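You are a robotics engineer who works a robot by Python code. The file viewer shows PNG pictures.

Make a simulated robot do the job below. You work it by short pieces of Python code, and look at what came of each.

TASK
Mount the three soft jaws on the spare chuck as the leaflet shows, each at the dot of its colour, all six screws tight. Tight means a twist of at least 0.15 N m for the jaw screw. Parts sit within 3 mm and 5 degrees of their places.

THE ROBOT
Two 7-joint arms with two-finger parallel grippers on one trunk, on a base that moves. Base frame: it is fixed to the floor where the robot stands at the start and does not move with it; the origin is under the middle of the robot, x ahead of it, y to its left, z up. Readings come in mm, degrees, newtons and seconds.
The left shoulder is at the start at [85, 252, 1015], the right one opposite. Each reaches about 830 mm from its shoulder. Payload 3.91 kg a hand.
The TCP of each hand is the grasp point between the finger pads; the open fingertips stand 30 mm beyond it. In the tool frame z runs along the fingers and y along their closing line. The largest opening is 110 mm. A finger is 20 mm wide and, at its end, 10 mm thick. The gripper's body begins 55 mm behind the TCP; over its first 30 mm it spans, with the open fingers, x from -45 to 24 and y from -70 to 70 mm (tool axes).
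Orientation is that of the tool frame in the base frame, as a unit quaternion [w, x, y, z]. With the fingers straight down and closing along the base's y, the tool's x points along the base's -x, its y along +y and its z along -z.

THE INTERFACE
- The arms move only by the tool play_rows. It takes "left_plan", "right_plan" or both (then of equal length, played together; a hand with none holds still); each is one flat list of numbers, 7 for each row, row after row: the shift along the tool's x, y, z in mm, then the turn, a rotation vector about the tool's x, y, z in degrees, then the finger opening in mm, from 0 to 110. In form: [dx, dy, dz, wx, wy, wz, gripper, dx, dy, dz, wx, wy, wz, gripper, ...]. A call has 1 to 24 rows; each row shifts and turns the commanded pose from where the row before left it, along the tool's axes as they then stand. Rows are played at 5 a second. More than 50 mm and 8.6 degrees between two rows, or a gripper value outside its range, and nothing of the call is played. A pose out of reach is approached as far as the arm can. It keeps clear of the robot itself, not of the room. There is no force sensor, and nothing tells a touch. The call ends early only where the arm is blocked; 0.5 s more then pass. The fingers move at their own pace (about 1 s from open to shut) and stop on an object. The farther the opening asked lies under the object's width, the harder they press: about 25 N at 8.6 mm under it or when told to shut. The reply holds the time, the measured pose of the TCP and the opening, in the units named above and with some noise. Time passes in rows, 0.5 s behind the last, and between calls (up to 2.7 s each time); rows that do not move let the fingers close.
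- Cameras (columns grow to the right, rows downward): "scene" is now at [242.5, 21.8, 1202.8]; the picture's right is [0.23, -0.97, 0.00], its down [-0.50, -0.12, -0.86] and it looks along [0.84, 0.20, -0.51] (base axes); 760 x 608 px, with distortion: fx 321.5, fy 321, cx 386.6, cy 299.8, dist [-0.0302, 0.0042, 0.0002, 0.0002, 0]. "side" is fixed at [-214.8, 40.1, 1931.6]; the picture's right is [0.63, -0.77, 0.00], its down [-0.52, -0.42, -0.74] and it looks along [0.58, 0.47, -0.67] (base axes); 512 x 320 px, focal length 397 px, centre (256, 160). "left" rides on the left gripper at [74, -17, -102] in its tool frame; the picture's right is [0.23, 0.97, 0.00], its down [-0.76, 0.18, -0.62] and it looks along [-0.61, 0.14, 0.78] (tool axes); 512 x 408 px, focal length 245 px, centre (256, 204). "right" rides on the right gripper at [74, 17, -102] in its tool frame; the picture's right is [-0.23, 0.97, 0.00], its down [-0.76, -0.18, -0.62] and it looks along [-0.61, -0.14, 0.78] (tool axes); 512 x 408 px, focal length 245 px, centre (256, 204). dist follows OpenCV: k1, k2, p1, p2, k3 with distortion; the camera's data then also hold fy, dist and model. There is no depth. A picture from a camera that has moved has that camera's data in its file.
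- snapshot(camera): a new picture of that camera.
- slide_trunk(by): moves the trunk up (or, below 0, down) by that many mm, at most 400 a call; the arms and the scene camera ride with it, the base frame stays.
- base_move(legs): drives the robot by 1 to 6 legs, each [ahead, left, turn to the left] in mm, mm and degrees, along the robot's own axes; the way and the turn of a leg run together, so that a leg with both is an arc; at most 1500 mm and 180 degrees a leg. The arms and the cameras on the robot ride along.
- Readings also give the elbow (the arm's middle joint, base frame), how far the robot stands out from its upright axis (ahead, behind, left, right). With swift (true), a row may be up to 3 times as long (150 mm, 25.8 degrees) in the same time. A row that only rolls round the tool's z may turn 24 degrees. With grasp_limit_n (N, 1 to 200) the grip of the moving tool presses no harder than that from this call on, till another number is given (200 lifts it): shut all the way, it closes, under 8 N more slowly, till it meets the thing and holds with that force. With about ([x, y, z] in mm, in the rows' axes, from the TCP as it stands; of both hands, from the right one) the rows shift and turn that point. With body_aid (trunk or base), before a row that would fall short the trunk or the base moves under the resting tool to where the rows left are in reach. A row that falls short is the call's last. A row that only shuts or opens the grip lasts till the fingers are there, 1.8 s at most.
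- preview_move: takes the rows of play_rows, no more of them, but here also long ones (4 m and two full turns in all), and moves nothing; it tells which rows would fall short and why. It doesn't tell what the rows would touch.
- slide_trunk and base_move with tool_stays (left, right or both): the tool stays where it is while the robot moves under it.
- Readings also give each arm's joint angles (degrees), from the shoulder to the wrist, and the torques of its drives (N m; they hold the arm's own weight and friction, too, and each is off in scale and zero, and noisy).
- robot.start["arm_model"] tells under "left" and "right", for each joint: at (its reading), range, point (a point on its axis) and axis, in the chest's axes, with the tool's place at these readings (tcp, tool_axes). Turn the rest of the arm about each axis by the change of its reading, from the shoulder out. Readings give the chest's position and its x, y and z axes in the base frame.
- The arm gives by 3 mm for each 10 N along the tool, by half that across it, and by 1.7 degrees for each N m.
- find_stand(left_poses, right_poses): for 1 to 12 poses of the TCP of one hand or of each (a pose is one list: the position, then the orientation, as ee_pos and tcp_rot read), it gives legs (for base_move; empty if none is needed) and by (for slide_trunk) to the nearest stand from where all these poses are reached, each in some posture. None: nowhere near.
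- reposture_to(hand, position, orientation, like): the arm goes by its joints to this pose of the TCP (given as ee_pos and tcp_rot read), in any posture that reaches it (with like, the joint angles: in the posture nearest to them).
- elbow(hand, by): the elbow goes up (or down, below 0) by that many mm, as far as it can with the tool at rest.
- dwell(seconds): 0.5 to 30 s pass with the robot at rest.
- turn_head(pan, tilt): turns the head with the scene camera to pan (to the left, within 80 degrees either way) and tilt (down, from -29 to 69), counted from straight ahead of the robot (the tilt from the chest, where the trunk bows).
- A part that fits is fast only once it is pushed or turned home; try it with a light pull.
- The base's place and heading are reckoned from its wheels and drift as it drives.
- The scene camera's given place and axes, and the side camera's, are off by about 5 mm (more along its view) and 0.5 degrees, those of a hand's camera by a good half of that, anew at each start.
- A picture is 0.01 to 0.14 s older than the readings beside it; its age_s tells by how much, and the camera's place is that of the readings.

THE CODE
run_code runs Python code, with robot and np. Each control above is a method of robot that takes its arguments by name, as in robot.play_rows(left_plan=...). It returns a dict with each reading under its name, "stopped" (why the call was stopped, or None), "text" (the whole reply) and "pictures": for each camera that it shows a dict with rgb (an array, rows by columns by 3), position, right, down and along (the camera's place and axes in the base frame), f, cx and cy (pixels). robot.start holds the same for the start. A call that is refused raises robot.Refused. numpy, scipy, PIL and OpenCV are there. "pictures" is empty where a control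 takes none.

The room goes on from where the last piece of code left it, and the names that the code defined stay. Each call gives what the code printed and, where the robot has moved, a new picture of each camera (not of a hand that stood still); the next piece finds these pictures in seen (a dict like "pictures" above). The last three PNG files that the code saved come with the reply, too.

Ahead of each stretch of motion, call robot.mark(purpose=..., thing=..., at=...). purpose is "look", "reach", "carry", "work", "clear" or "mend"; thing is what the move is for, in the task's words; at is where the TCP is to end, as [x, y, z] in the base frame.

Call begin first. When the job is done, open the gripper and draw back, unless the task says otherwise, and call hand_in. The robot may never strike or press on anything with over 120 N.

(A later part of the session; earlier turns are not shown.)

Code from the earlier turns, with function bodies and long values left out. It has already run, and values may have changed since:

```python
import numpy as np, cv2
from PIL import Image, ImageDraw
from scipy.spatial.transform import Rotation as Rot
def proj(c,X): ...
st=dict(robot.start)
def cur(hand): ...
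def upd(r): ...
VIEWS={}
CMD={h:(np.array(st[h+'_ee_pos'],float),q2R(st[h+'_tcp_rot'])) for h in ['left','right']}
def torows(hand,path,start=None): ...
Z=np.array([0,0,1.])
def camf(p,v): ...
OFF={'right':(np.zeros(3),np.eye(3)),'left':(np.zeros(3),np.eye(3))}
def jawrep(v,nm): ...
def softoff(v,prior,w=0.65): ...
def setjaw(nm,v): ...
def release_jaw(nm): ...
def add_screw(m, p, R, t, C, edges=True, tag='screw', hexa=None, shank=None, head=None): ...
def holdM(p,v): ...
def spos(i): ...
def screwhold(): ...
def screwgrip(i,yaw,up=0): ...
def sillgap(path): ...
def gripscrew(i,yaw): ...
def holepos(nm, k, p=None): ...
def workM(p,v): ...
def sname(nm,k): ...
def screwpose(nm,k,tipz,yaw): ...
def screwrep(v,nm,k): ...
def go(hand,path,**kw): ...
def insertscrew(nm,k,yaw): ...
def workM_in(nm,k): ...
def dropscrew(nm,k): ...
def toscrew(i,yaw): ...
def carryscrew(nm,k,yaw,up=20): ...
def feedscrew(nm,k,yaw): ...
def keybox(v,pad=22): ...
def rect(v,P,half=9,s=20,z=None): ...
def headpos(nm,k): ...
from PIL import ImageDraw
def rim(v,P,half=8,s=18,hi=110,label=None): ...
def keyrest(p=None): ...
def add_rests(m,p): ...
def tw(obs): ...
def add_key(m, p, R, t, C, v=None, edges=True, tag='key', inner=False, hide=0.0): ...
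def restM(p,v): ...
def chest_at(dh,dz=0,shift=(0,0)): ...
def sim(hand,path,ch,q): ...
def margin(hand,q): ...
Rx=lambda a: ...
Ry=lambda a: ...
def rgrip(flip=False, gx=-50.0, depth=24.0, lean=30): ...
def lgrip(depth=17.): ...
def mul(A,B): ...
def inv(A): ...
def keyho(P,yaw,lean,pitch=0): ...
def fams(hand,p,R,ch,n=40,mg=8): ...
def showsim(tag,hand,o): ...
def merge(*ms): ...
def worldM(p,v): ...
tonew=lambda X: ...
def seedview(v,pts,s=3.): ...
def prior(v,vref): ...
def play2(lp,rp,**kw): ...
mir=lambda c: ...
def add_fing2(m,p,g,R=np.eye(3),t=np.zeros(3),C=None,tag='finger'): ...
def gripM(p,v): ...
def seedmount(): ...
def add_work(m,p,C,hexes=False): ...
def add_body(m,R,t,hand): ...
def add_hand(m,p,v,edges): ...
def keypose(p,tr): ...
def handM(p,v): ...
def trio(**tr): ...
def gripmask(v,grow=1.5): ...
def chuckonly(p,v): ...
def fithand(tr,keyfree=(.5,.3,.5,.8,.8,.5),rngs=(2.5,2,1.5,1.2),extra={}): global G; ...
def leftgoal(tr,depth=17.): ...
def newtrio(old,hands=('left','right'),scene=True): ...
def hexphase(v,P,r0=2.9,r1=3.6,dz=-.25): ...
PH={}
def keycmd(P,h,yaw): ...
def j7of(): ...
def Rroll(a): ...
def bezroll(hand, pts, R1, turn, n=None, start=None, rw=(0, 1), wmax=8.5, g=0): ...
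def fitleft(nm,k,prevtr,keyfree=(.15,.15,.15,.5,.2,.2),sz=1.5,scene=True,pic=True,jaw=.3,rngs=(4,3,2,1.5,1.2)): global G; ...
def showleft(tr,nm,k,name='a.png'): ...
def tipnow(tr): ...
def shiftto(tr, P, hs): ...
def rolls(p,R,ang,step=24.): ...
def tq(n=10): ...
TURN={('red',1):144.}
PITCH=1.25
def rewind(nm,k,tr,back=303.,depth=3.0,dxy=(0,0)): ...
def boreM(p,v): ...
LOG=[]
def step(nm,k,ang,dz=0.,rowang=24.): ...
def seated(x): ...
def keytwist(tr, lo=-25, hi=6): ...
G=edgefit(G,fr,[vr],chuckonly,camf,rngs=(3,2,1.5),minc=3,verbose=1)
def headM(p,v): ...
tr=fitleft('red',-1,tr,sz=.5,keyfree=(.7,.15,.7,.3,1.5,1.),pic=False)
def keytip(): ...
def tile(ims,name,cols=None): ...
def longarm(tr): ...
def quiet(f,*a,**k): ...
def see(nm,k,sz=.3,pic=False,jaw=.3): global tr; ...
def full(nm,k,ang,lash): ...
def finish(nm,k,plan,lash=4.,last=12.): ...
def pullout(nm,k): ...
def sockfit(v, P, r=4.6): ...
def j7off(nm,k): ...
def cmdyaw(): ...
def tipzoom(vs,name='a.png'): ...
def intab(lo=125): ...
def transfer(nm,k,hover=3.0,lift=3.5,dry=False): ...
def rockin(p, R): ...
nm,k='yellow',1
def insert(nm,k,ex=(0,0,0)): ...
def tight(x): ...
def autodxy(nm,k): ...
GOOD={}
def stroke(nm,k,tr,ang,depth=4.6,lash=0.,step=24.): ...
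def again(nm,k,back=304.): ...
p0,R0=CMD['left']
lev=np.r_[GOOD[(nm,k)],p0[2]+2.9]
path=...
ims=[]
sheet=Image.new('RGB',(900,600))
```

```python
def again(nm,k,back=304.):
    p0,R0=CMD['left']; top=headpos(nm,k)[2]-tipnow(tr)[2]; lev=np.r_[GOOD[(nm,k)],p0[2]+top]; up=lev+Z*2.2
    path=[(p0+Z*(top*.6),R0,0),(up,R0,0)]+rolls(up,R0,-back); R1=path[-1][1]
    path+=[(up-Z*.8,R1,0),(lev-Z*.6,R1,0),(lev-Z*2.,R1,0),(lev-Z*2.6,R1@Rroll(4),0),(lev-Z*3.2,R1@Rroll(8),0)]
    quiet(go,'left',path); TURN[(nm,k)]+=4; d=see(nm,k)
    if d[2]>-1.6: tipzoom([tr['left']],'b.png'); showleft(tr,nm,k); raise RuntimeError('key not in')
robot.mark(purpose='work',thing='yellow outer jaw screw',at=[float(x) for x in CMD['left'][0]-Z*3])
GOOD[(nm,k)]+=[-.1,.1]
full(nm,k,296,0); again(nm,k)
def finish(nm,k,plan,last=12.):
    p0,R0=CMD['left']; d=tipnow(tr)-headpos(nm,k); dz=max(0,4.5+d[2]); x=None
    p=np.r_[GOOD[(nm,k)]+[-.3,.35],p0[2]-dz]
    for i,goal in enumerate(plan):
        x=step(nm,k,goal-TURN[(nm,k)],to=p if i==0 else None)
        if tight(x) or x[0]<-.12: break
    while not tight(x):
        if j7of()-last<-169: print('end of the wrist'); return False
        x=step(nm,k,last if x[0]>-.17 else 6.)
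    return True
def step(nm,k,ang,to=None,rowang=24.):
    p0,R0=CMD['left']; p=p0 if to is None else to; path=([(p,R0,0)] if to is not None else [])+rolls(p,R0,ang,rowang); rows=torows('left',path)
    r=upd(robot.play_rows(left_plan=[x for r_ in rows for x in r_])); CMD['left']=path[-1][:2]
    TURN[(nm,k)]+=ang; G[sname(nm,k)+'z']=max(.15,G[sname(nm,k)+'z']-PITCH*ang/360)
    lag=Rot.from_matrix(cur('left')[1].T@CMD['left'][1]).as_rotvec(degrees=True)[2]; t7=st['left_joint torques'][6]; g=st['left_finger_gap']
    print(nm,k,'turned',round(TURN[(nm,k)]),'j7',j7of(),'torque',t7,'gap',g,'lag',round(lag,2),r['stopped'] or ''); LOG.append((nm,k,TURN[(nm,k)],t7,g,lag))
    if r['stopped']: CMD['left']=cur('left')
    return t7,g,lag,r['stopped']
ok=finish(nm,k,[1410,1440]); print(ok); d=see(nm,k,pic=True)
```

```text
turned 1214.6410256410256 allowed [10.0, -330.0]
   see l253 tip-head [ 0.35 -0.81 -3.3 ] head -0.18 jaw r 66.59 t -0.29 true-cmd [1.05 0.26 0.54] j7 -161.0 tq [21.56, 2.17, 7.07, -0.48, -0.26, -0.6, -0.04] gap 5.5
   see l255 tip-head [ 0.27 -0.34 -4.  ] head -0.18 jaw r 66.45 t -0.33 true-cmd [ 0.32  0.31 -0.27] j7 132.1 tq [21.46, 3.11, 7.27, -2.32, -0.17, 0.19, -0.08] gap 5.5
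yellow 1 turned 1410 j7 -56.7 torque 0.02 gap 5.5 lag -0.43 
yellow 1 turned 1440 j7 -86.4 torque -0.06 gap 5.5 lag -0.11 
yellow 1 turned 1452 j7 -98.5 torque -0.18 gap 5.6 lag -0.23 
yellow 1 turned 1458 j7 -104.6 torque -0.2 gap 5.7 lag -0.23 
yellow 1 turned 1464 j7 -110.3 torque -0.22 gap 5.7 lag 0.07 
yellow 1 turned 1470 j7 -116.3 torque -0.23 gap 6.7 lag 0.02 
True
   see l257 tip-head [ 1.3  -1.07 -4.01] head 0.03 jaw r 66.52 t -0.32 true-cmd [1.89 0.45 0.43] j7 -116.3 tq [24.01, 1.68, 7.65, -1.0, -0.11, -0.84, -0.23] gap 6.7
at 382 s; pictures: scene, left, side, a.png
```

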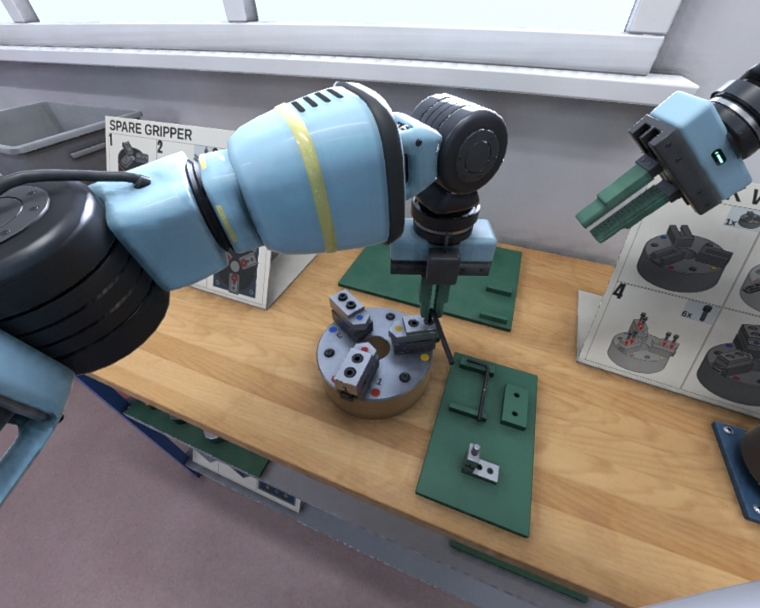

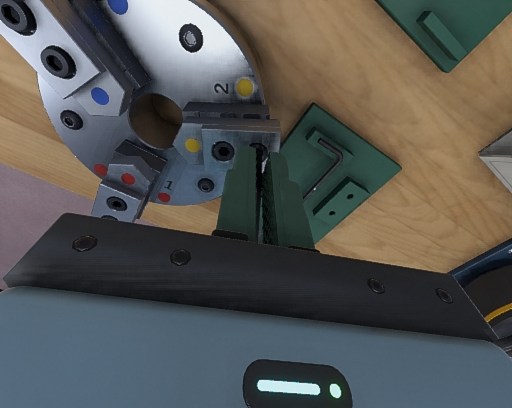

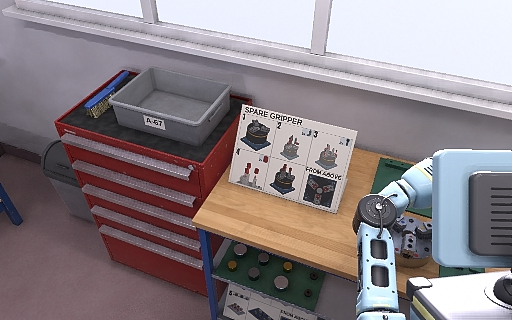

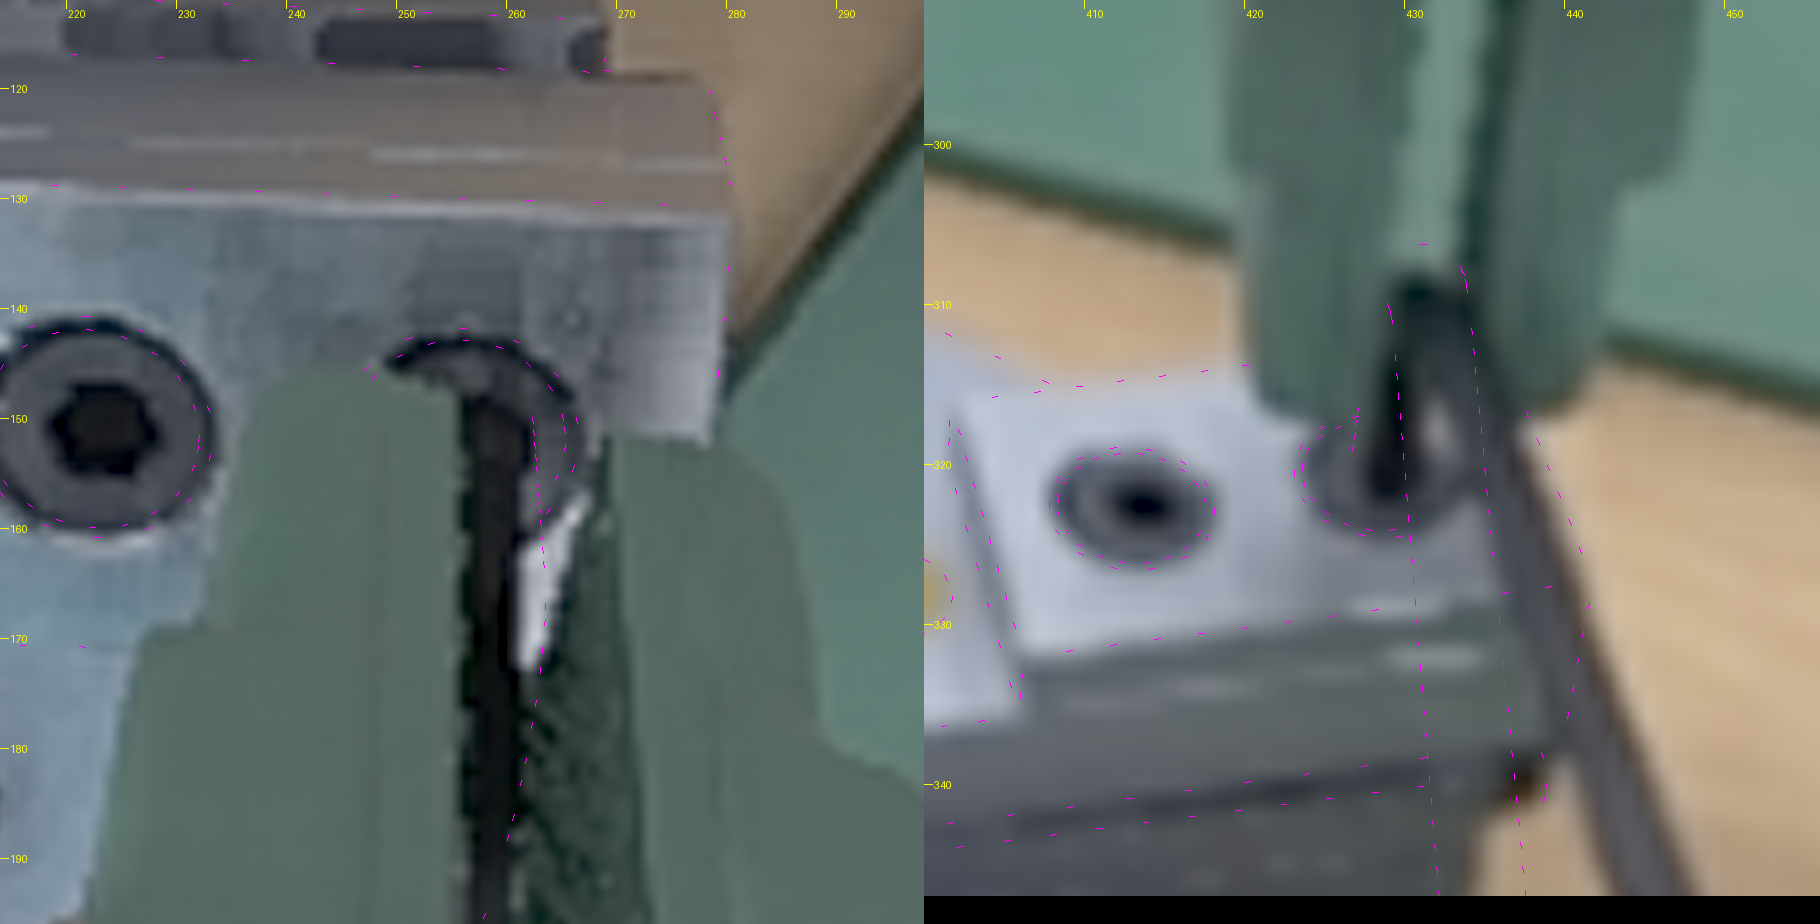

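```python
free=pullout(nm,k); print(free)
d=see(nm,k,pic=True); tipzoom(['l231',tr['left']],'b.png')
```

```text
eased 16.9 err [ 0.28 -0.13 -0.62] tq [23.93, 1.05, 8.36, -1.35, 0.05, -0.07, -0.04] gap 5.6
True
   see l259 tip-head [ 0.76 -0.66  2.03] head -0.12 jaw r 66.46 t -0.23 true-cmd [0.96 1.08 0.32] j7 -99.6 tq [23.93, 1.05, 8.36, -1.35, 0.05, -0.07, -0.04] gap 5.6
at 383 s; pictures: scene, left, side, a.png, b.png
```

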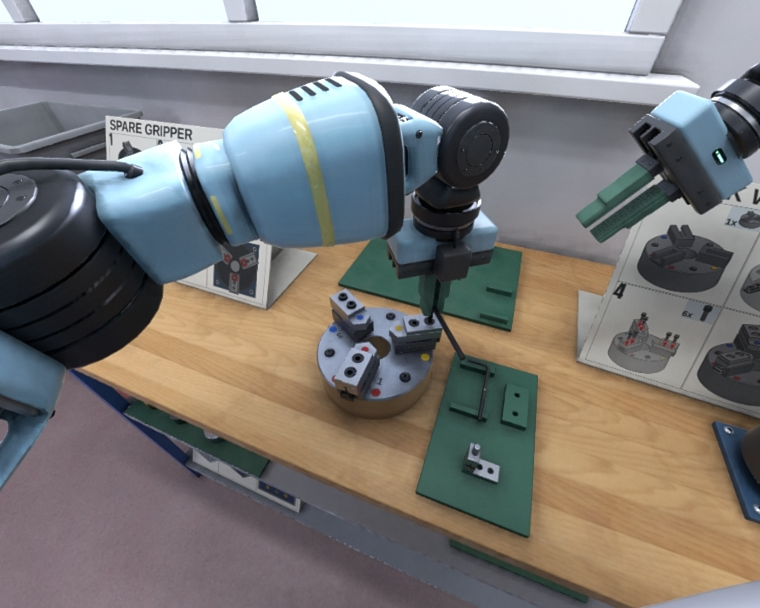

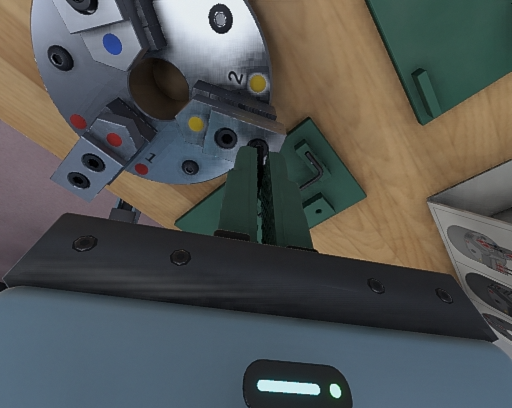

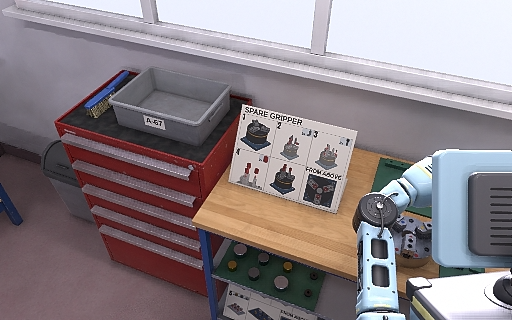

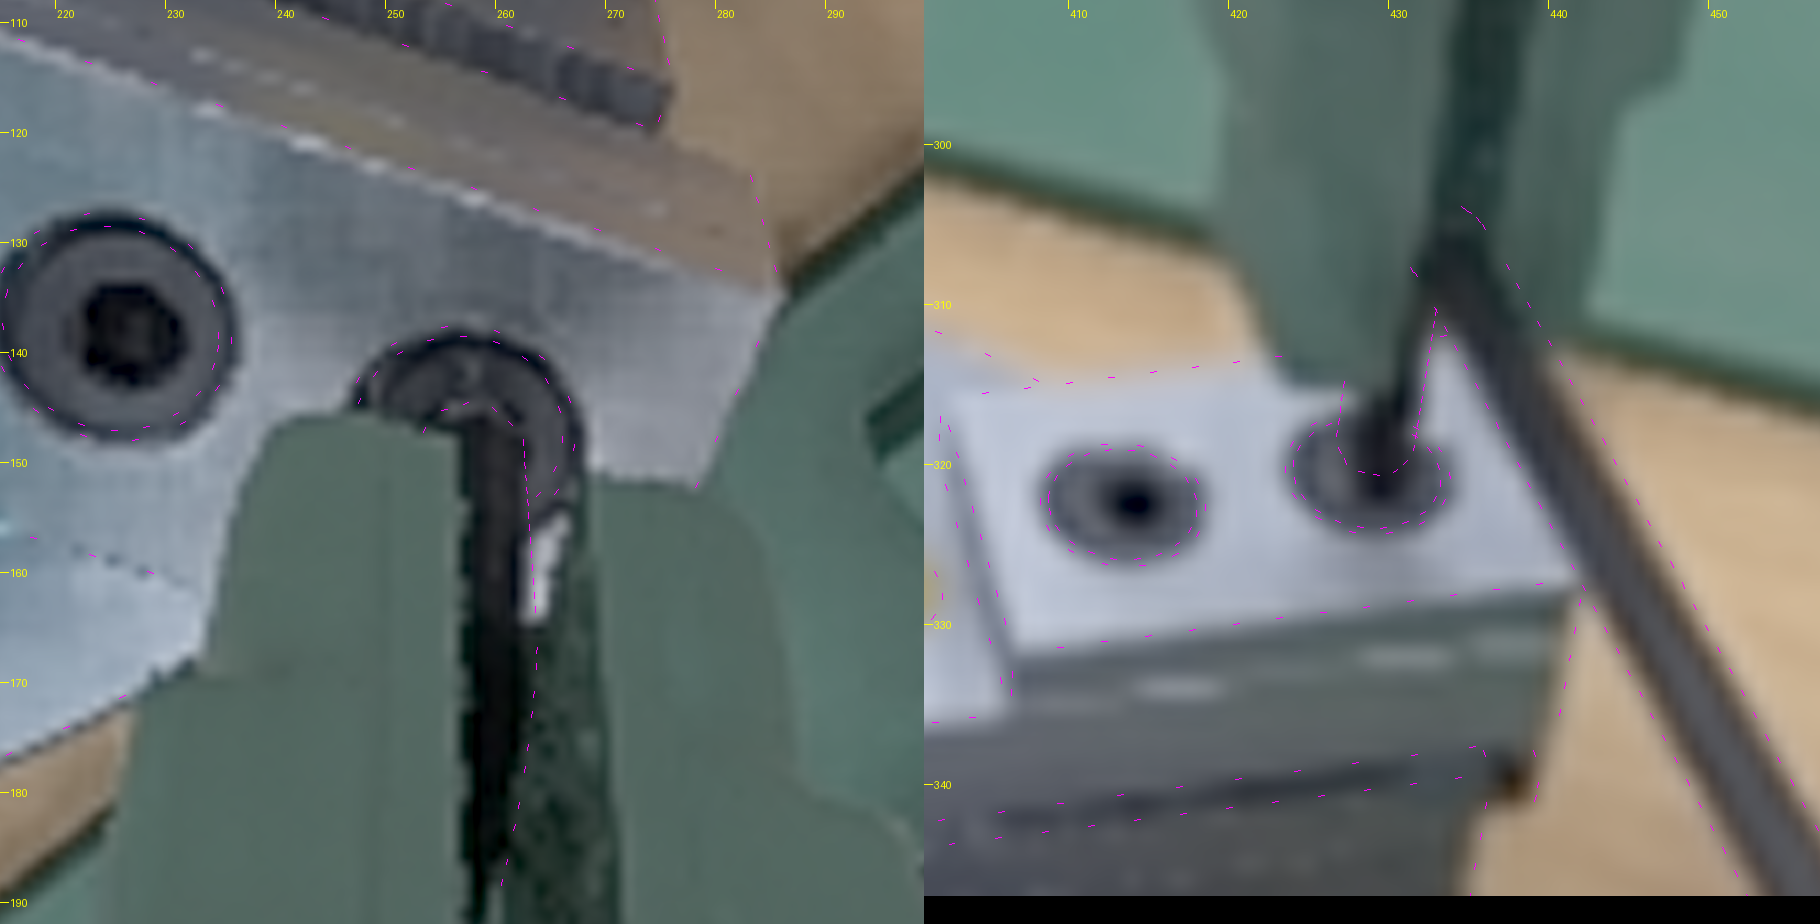

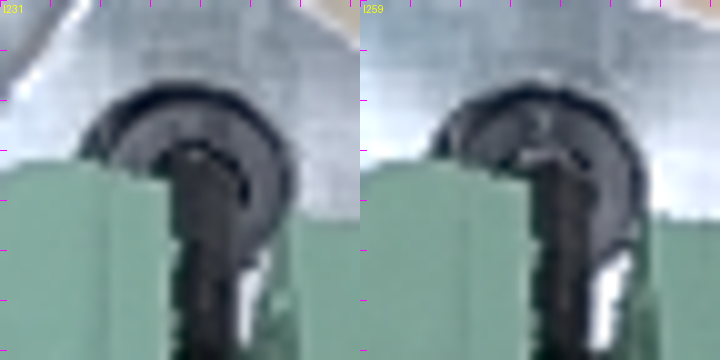

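```python
ims=[]
for s_ in (('blue',-1),('blue',1)):
    P=headpos(*s_); print(s_,P,PH[s_]); n=0
    for v in ['l209','l211','l215','l219','l223','l229','l231','l237','l243','l247','l253','l257','l259']:
        try:
            c=camf(G,v); u_=proj(c,P)[0]
            if not(12<u_[0]<500 and 12<u_[1]<393): continue
            r_=sockfit(v,P); print('  ',v,round(np.linalg.norm(c['position']-P)),r_)
            if r_[1][0] is not None and v in('l209','l215','l223','l237','l247','l257'): ims.append(rim(v,P))
        except Exception as e: print(v,e)
W=ims[0].width; sheet=Image.new('RGB',(W*6,W*2))
for i,im in enumerate(ims): sheet.paste(im,((i%6)*W,(i//6)*W))
sheet.save('a.png')
OFF['left']=(np.array([.45,.6,-.4]),OFF['left'][1])
transfer('blue',-1,dry=True); transfer('blue',1,dry=True)
```

```text
('blue', -1) [715.99 200.05 953.05] 28.5
   l209 197 (array([0.53, 0.34]), [(26.9, 0.05), (27.1, 0.1)])
   l211 196 (array([0.33, 0.09]), [(17.4, 0.03), (18.8, 0.07)])
   l215 196 (array([0.47, 0.3 ]), [(28.0, 0.04), (27.5, 0.09)])
   l219 195 (array([0.48, 0.33]), [(29.2, 0.05), (28.7, 0.1)])
   l223 194 (array([0.53, 0.27]), [(32.3, 0.05), (29.5, 0.07)])
   l237 213 (array([0.64, 0.26]), [(26.6, 0.05), (27.1, 0.08)])
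   l243 212 (array([0.51, 0.16]), [(18.3, 0.01), (19.8, 0.03)])
   l247 212 (array([0.58, 0.33]), [(26.2, 0.04), (24.6, 0.08)])
   l253 211 (array([0.57, 0.3 ]), [(52.2, 0.02), (47.0, 0.02)])
   l257 177 (array([0.31, 0.38]), [(26.3, 0.07), (25.7, 0.11)])
('blue', 1) [721.13 221.45 953.25] 27
   l209 204 (array([0.74, 0.07]), [(29.7, 0.03), (28.9, 0.06)])
   l211 203 (array([0.82, 0.13]), [(30.1, 0.04), (29.4, 0.07)])
   l215 203 (array([0.97, 0.25]), [(34.8, 0.03), (35.8, 0.05)])
   l219 202 (array([0.84, 0.17]), [(29.1, 0.06), (29.3, 0.11)])
   l223 202 (array([0.94, 0.08]), [(38.1, 0.07), (36.7, 0.1)])
   l237 221 (array([ 0.69, -0.24]), [(13.4, 0.02), (19.3, 0.04)])
   l243 221 (array([0.84, 0.13]), [(35.4, 0.0), (31.3, 0.05)])
   l247 220 (array([0.98, 0.18]), [(34.9, 0.05), (34.4, 0.06)])
   l253 219 (array([0.85, 0.19]), [(24.9, 0.02), (29.6, 0.05)])
yaw 152.5 from -127.4 q [ 142.    5. -109.   72.  117.  -82.  169.] rows 15 clear over heads [ 5.2 11.8  3.4]
yaw 151 from -127.4 q [ 141.    5. -108.   67.  116.  -84.  163.] rows 15 clear over heads [ 5.2 10.7  3.4  8. ]
at 383 s; pictures: scene, side, a.png
```

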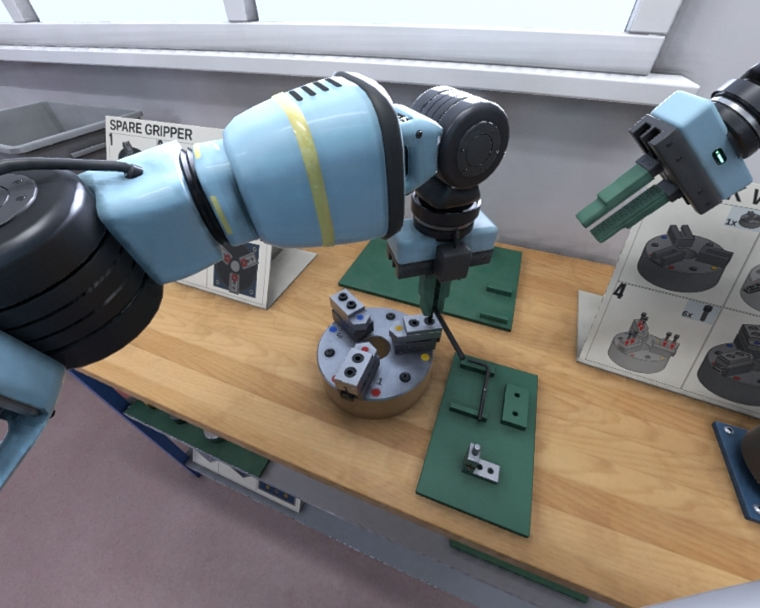

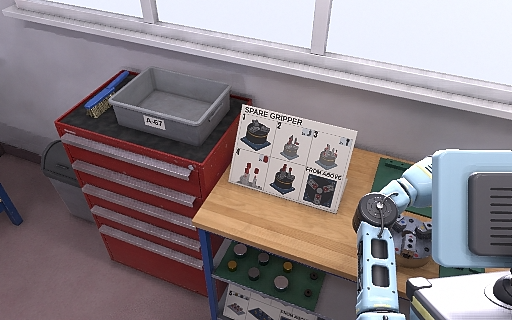

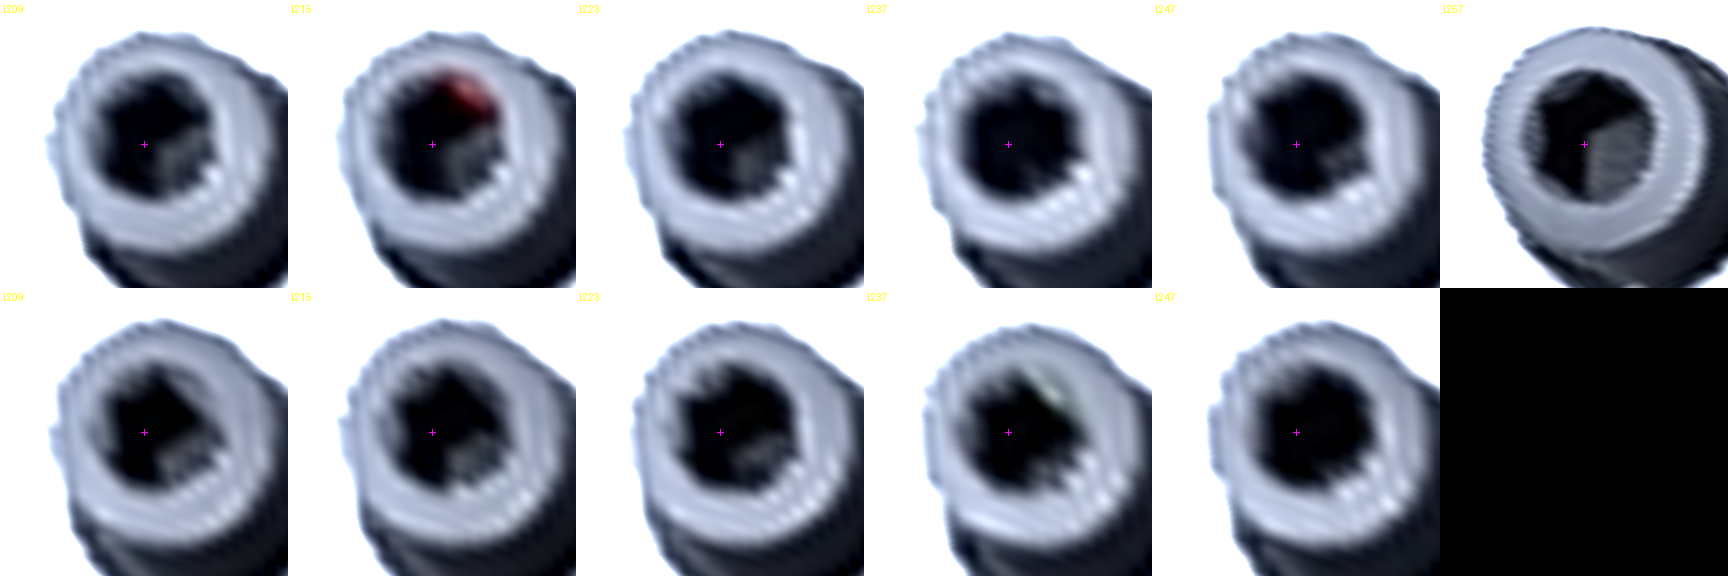

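```python
PH[('blue',-1)]=27.-3; PH[('blue',1)]=30.-3   # transfer adds 4
nm,k='blue',-1; G['wbi_z']=4.6; G['wbo_z']=4.6; G['wbi_x']=.2; G['wbi_y']=.25
transfer(nm,k); d=see(nm,k,pic=True); tipzoom(['l233',tr['left']],'b.png'); print(CMD['left'][0]+CMD['left'][1][:,2]*50.6-headpos(nm,k))
```

```text
yaw 148.0 from -127.4 q [ 142.    5. -108.   71.  117.  -83.  164.] rows 14 clear over heads [ 5.2 10.6  3.4]
allowed [340.0, -10.0]
   see l261 tip-head [0.09 0.55 2.39] head 4.52 jaw r 65.89 t 0.21 true-cmd [ 0.54  1.1  -1.09] j7 163.1 tq [25.21, 1.88, 7.29, -3.58, -0.1, -0.11, 0.02] gap 5.6
[ 0.4  -0.82  3.98]
at 387 s; pictures: scene, left, side, a.png, b.png
```

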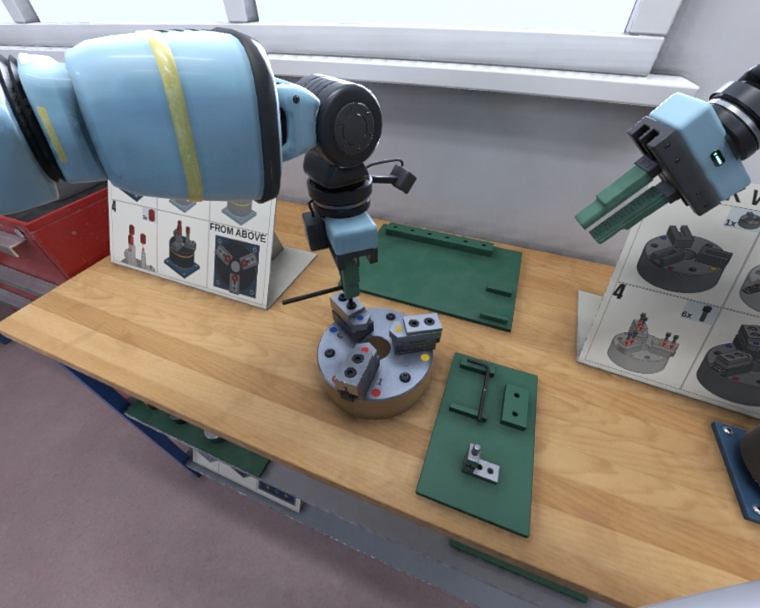

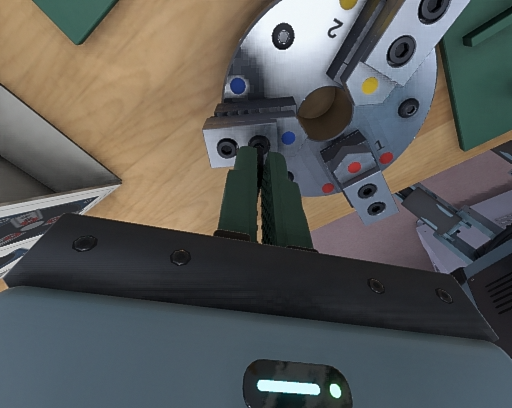

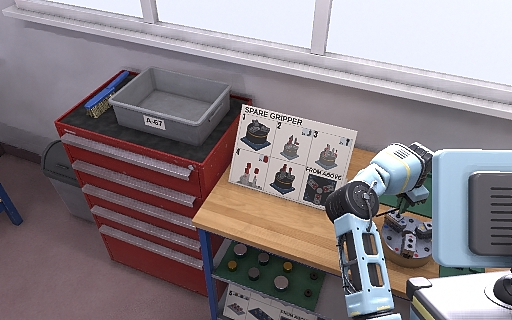

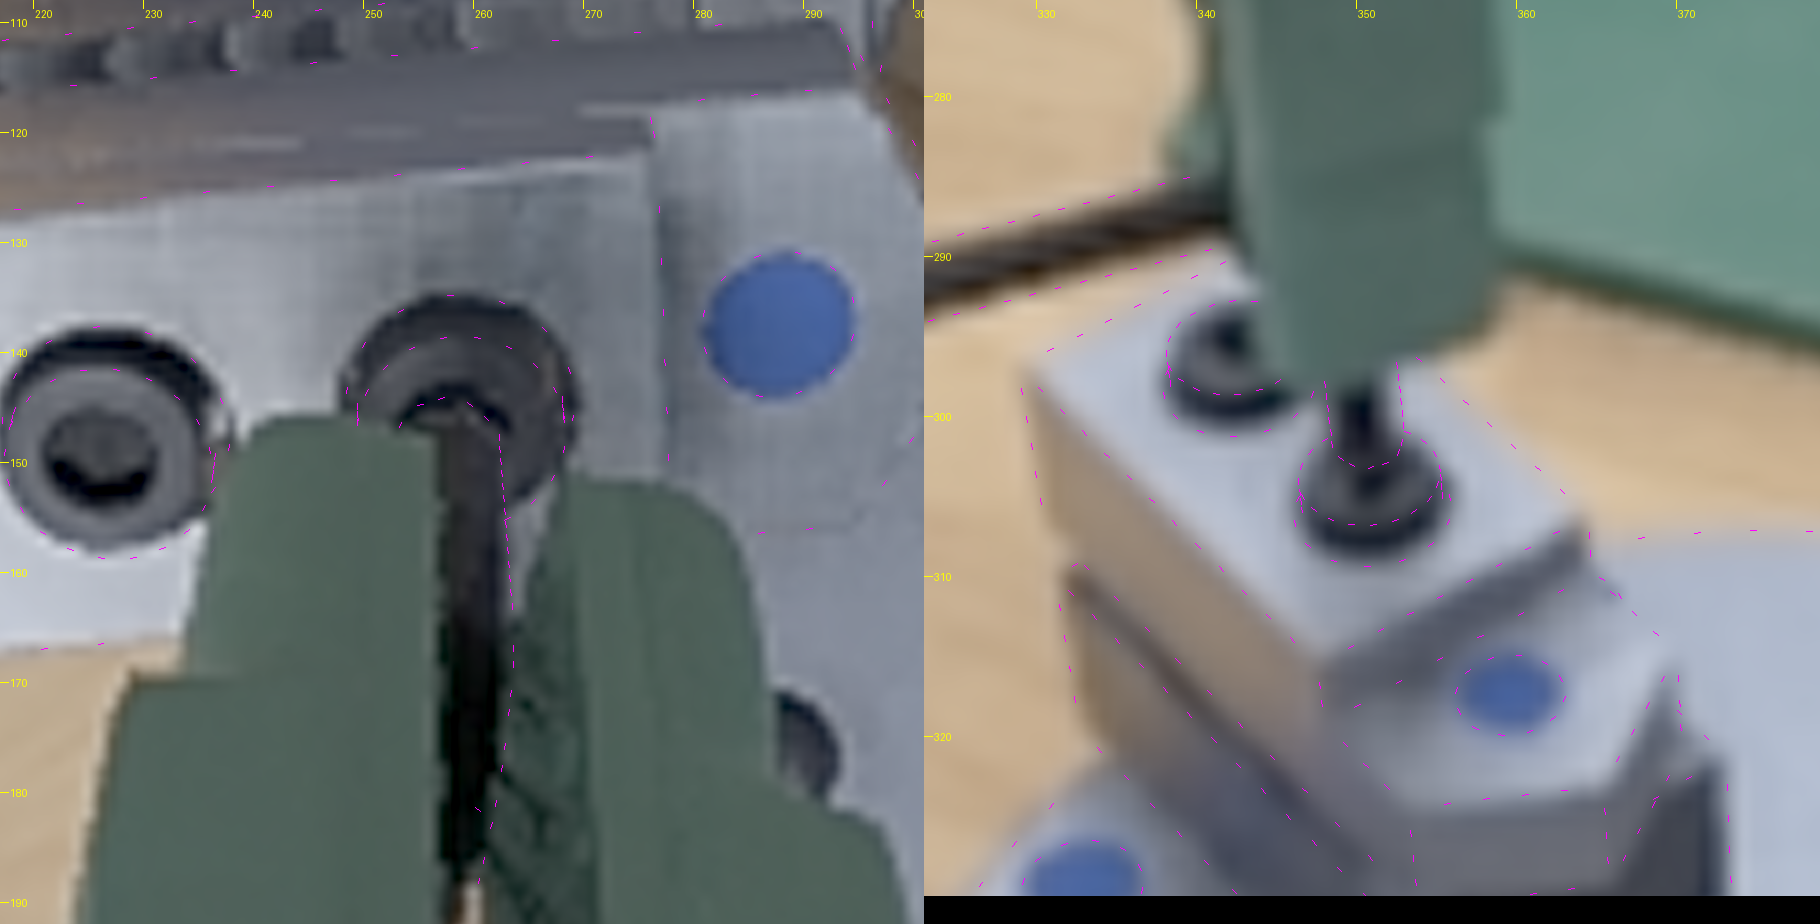

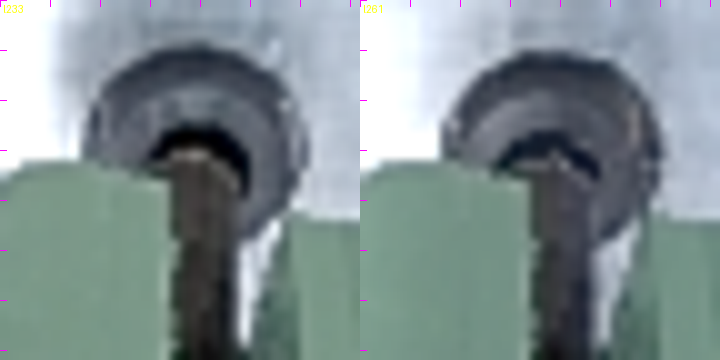

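```python
def insert(nm,k,tool=(0,0),ez=0.):
    p0,R0=CMD['left']; d=tipnow(tr)-headpos(nm,k); lev=p0+R0@np.r_[tool,0]-Z*(d[2]+ez); GOOD[(nm,k)]=lev[:2].copy()
    robot.mark(purpose='work',thing='%s %s jaw screw'%(nm,'outer' if k>0 else 'inner'),at=[float(x) for x in lev-Z*4])
    quiet(go,'left',[(lev+Z*1.2,R0,0),(lev-Z*.6,R0,0),(lev-Z*2.,R0,0),(lev-Z*2.6,R0@Rroll(4),0),(lev-Z*3.2,R0@Rroll(8),0)]); d=see(nm,k); TURN[(nm,k)]=4.
    if d[2]>-1.6: tipzoom([tr['left']],'b.png'); showleft(tr,nm,k); raise RuntimeError('key not in')
insert(nm,k,tool=(.3,0),ez=.3); v_=tr['left']
print(st.get("left joints allow a turn about the tool's z of"),j7of())
full(nm,k,(j7of()+157)/.975,0); showleft(tr,nm,k); tipzoom([v_,tr['left']],'b.png')
```

```text
see l263 tip-head [ 0.48  0.3  -2.9 ] head 4.55 jaw r 65.84 t 0.16 true-cmd [ 0.5   0.9  -0.47] j7 156.1 tq [23.61, 1.88, 7.64, -3.05, -0.07, -0.07, -0.02] gap 5.6
[330.0, -20.0] 156.1
turned 325.12820512820514 allowed [10.0, -340.0]
   see l265 tip-head [-0.37  0.12 -4.66] head 3.53 jaw r 66.15 t -0.17 true-cmd [ 0.31  1.4  -1.1 ] j7 -160.8 tq [24.94, 0.6, 8.65, -0.79, -0.02, 0.1, 0.01] gap 5.6
at 391 s; pictures: scene, left, side, a.png, b.png
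```

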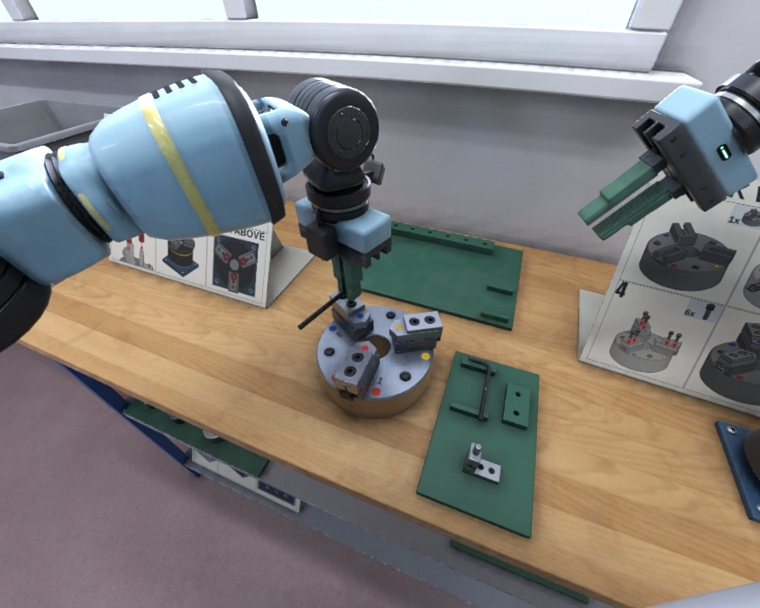

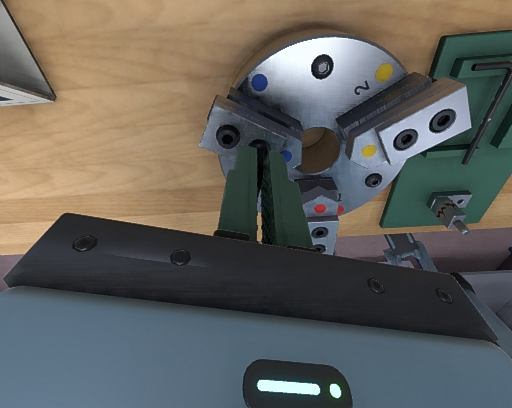

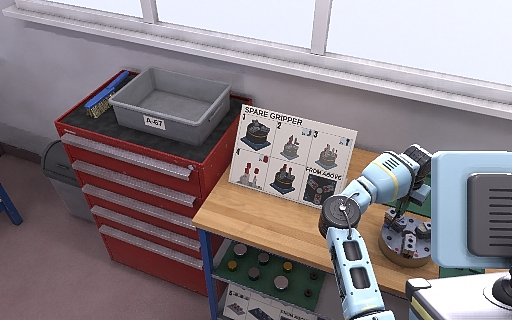

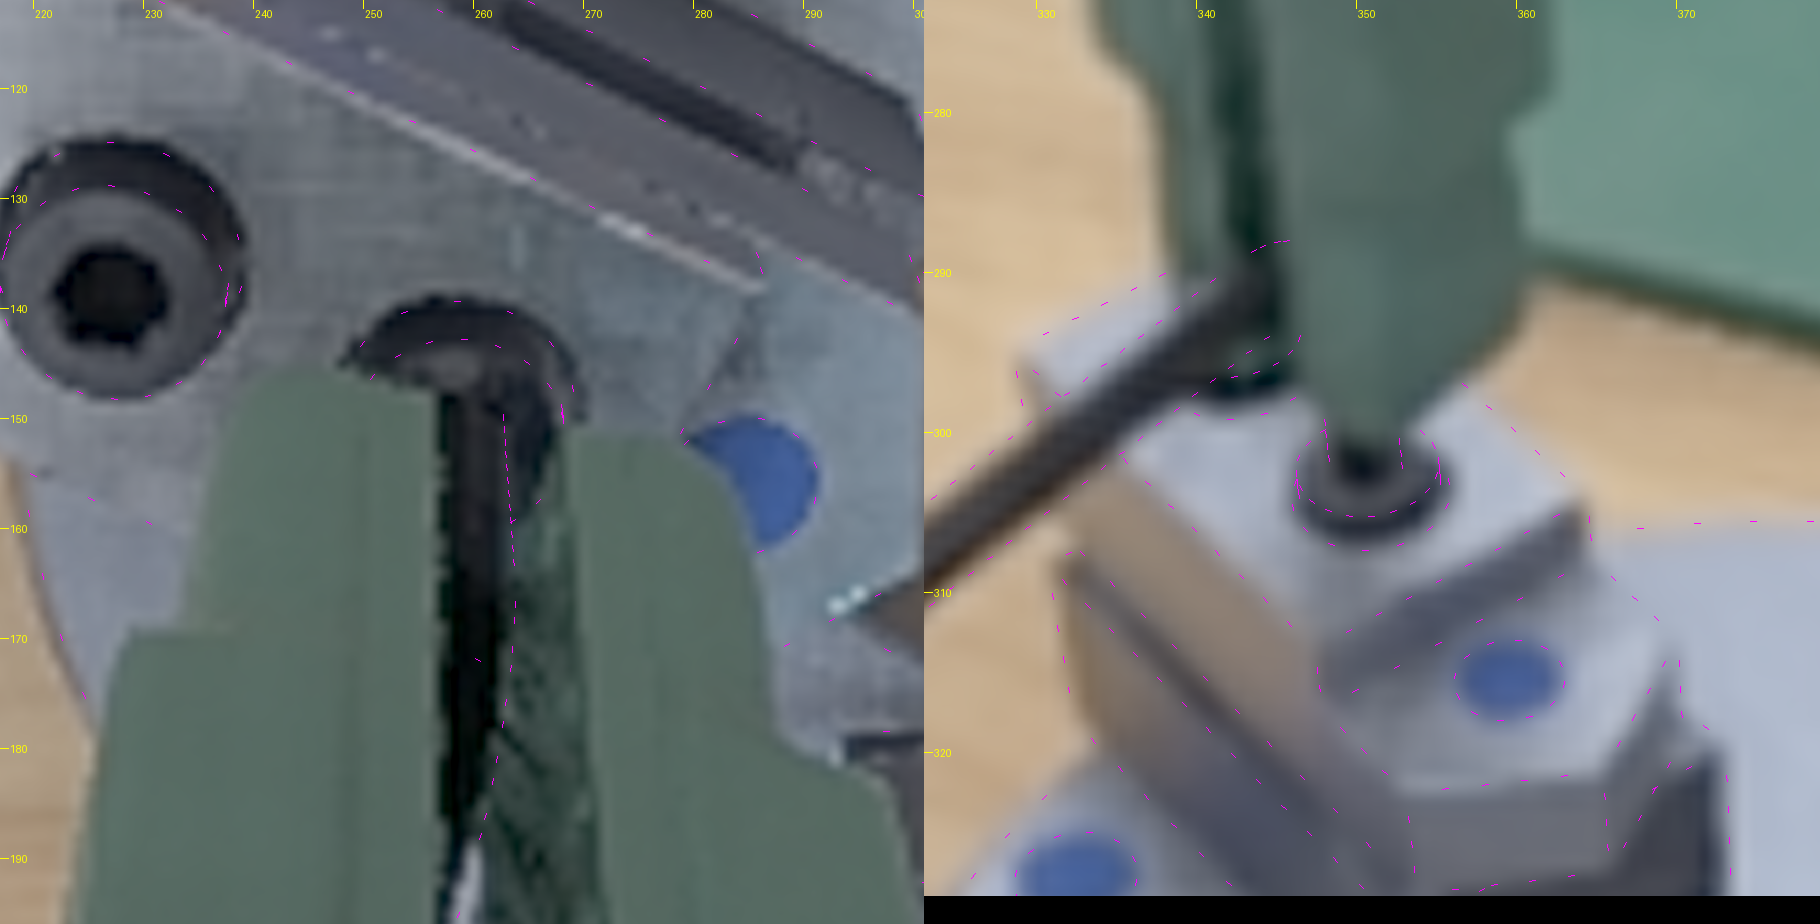

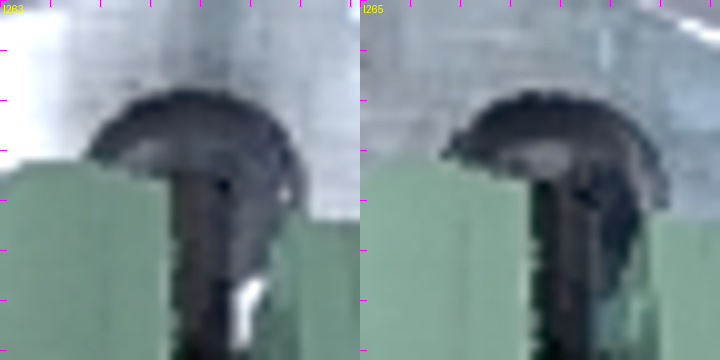

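```python
GOOD[(nm,k)]+=[-.3,-.25]
for i in range(3):
    again(nm,k); full(nm,k,296,0)
again(nm,k); showleft(tr,nm,k)
```

```text
see l267 tip-head [-0.31  0.2  -2.04] head 3.62 jaw r 66.34 t -0.32 true-cmd [0.33 1.19 0.14] j7 131.8 tq [23.14, 2.09, 7.36, -2.21, -0.08, -0.08, 0.0] gap 5.6
turned 625.1282051282051 allowed [10.0, -340.0]
   see l269 tip-head [-0.33  0.12 -4.79] head 2.49 jaw r 66.15 t -0.20 true-cmd [ 0.69  1.18 -0.77] j7 -160.7 tq [26.11, 0.11, 8.76, -0.52, 0.18, -0.17, 0.01] gap 5.6
   see l271 tip-head [-0.03 -0.19 -2.51] head 2.48 jaw r 66.29 t -0.15 true-cmd [ 0.52  0.93 -0.08] j7 131.2 tq [24.38, 2.04, 8.04, -2.9, 0.0, 0.06, -0.03] gap 5.6
turned 925.1282051282051 allowed [10.0, -340.0]
   see l273 tip-head [-0.15  0.08 -4.78] head 1.48 jaw r 66.33 t -0.26 true-cmd [ 0.88  1.44 -0.86] j7 -160.9 tq [25.25, 0.28, 9.02, -0.81, -0.16, -0.01, -0.04] gap 5.5
   see l275 tip-head [-0.28 -0.21 -1.98] head 1.47 jaw r 66.48 t -0.35 true-cmd [0.44 0.97 0.36] j7 131.2 tq [22.73, 2.12, 7.38, -2.35, -0.1, -0.1, -0.05] gap 5.5
turned 1225.128205128205 allowed [10.0, -340.0]
   see l277 tip-head [-0.32 -0.18 -4.9 ] head 0.36 jaw r 66.37 t -0.24 true-cmd [ 0.93  1.2  -0.65] j7 -160.8 tq [24.74, 0.38, 8.96, -0.55, 0.16, 0.02, 0.01] gap 5.5
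   see l279 tip-head [-0.31 -0.57 -1.97] head 0.31 jaw r 66.41 t -0.21 true-cmd [0.21 0.5  0.54] j7 131.4 tq [23.07, 2.11, 7.62, -2.79, -0.09, 0.07, -0.04] gap 5.5
at 418 s; pictures: scene, left, side, a.png
```

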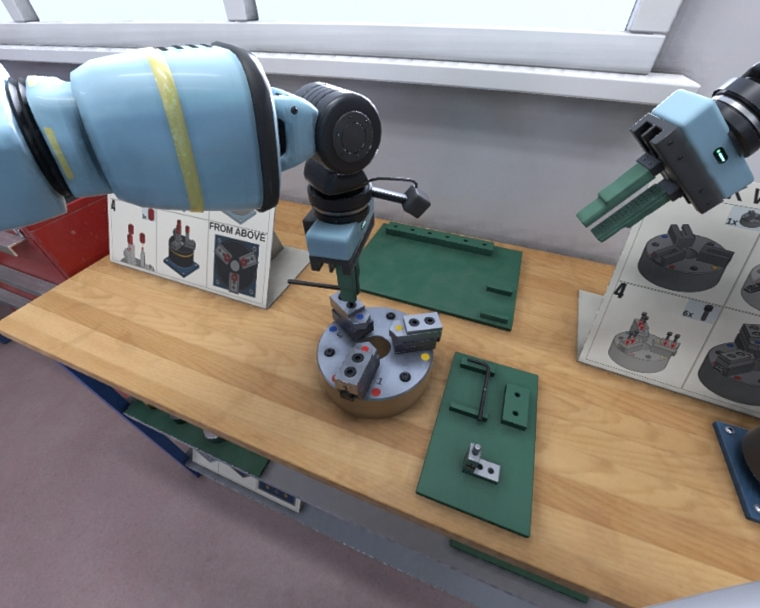

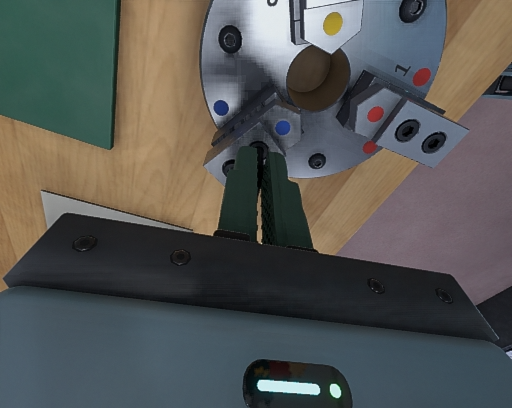

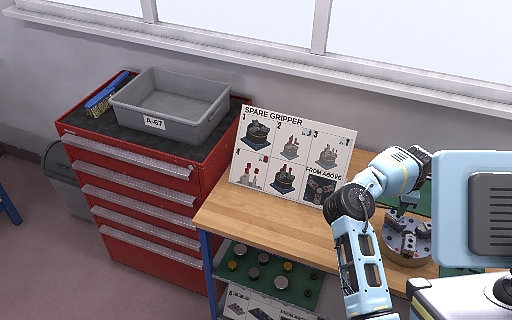

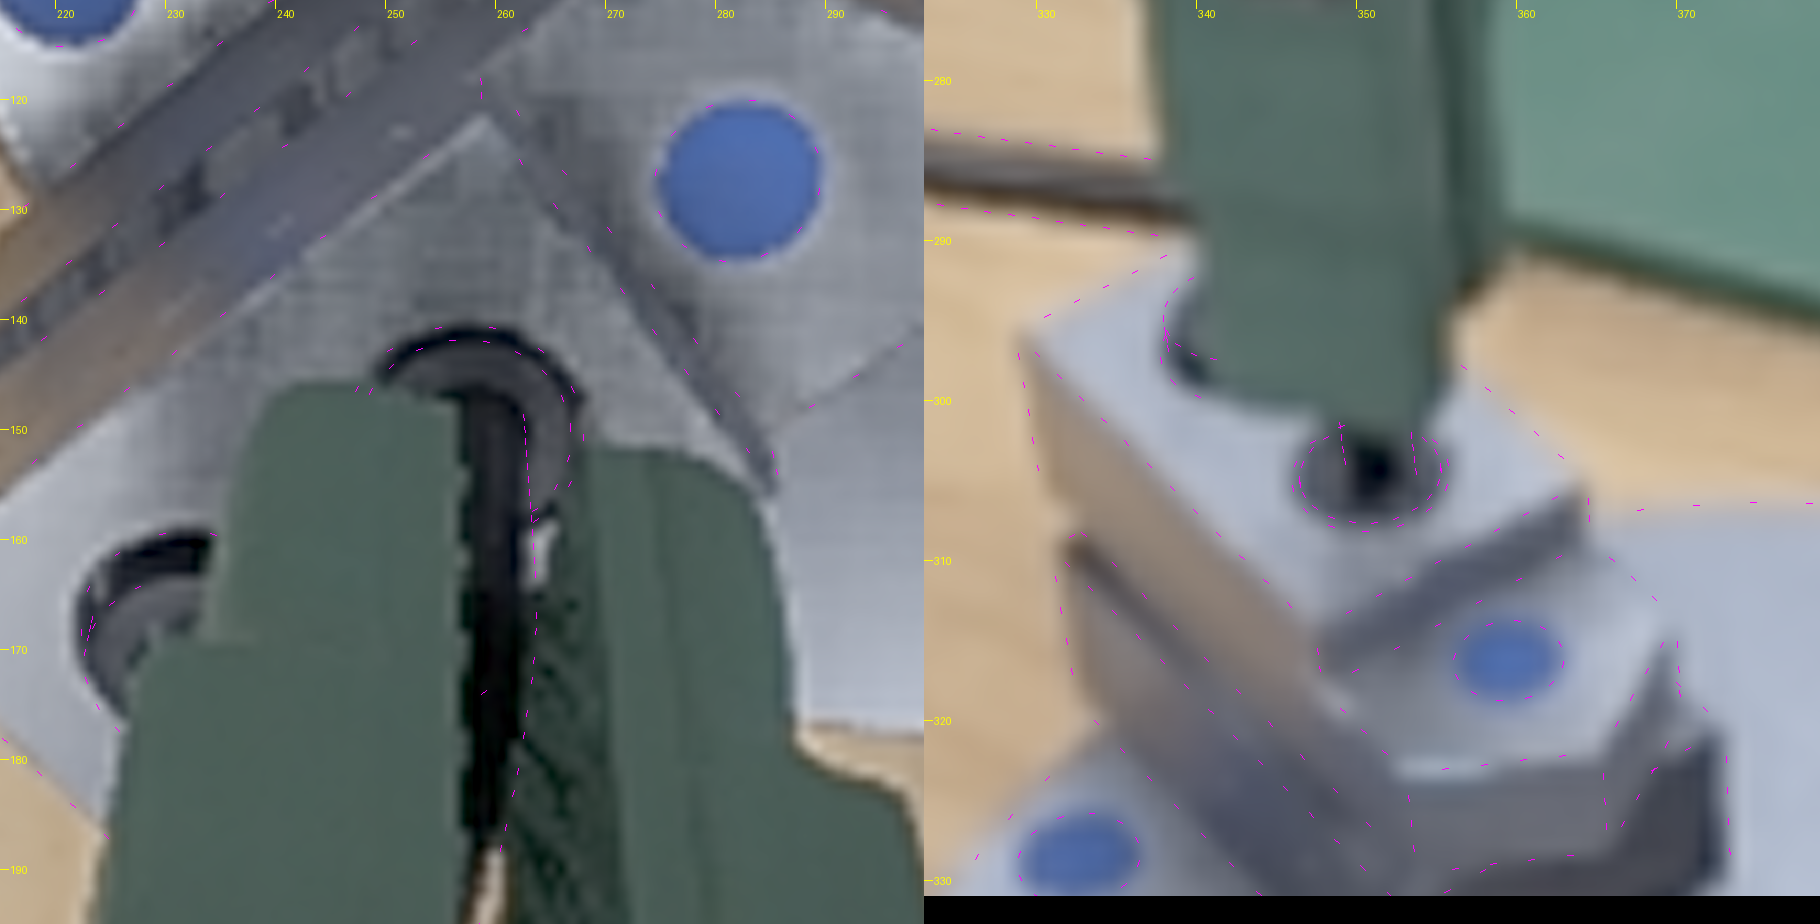

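```python
def tight(x): return x[0]<-.2 and x[1]>5.65 or x[1]>6.0 or x[3]
ok=finish(nm,k,[1410,1440]); print(ok); d=see(nm,k,pic=True)
```

```text
blue -1 turned 1410 j7 -46.4 torque -0.01 gap 5.5 lag -0.56 
blue -1 turned 1440 j7 -75.9 torque -0.09 gap 5.6 lag -0.31 
blue -1 turned 1452 j7 -88.0 torque -0.24 gap 5.7 lag -0.14 
True
   see l281 tip-head [ 0.33 -0.5  -4.13] head 0.02 jaw r 66.51 t -0.16 true-cmd [0.97 1.74 0.61] j7 -88.0 tq [23.27, 0.83, 8.6, -0.5, 0.1, 0.33, -0.24] gap 5.7
at 422 s; pictures: scene, left, side, a.png
```

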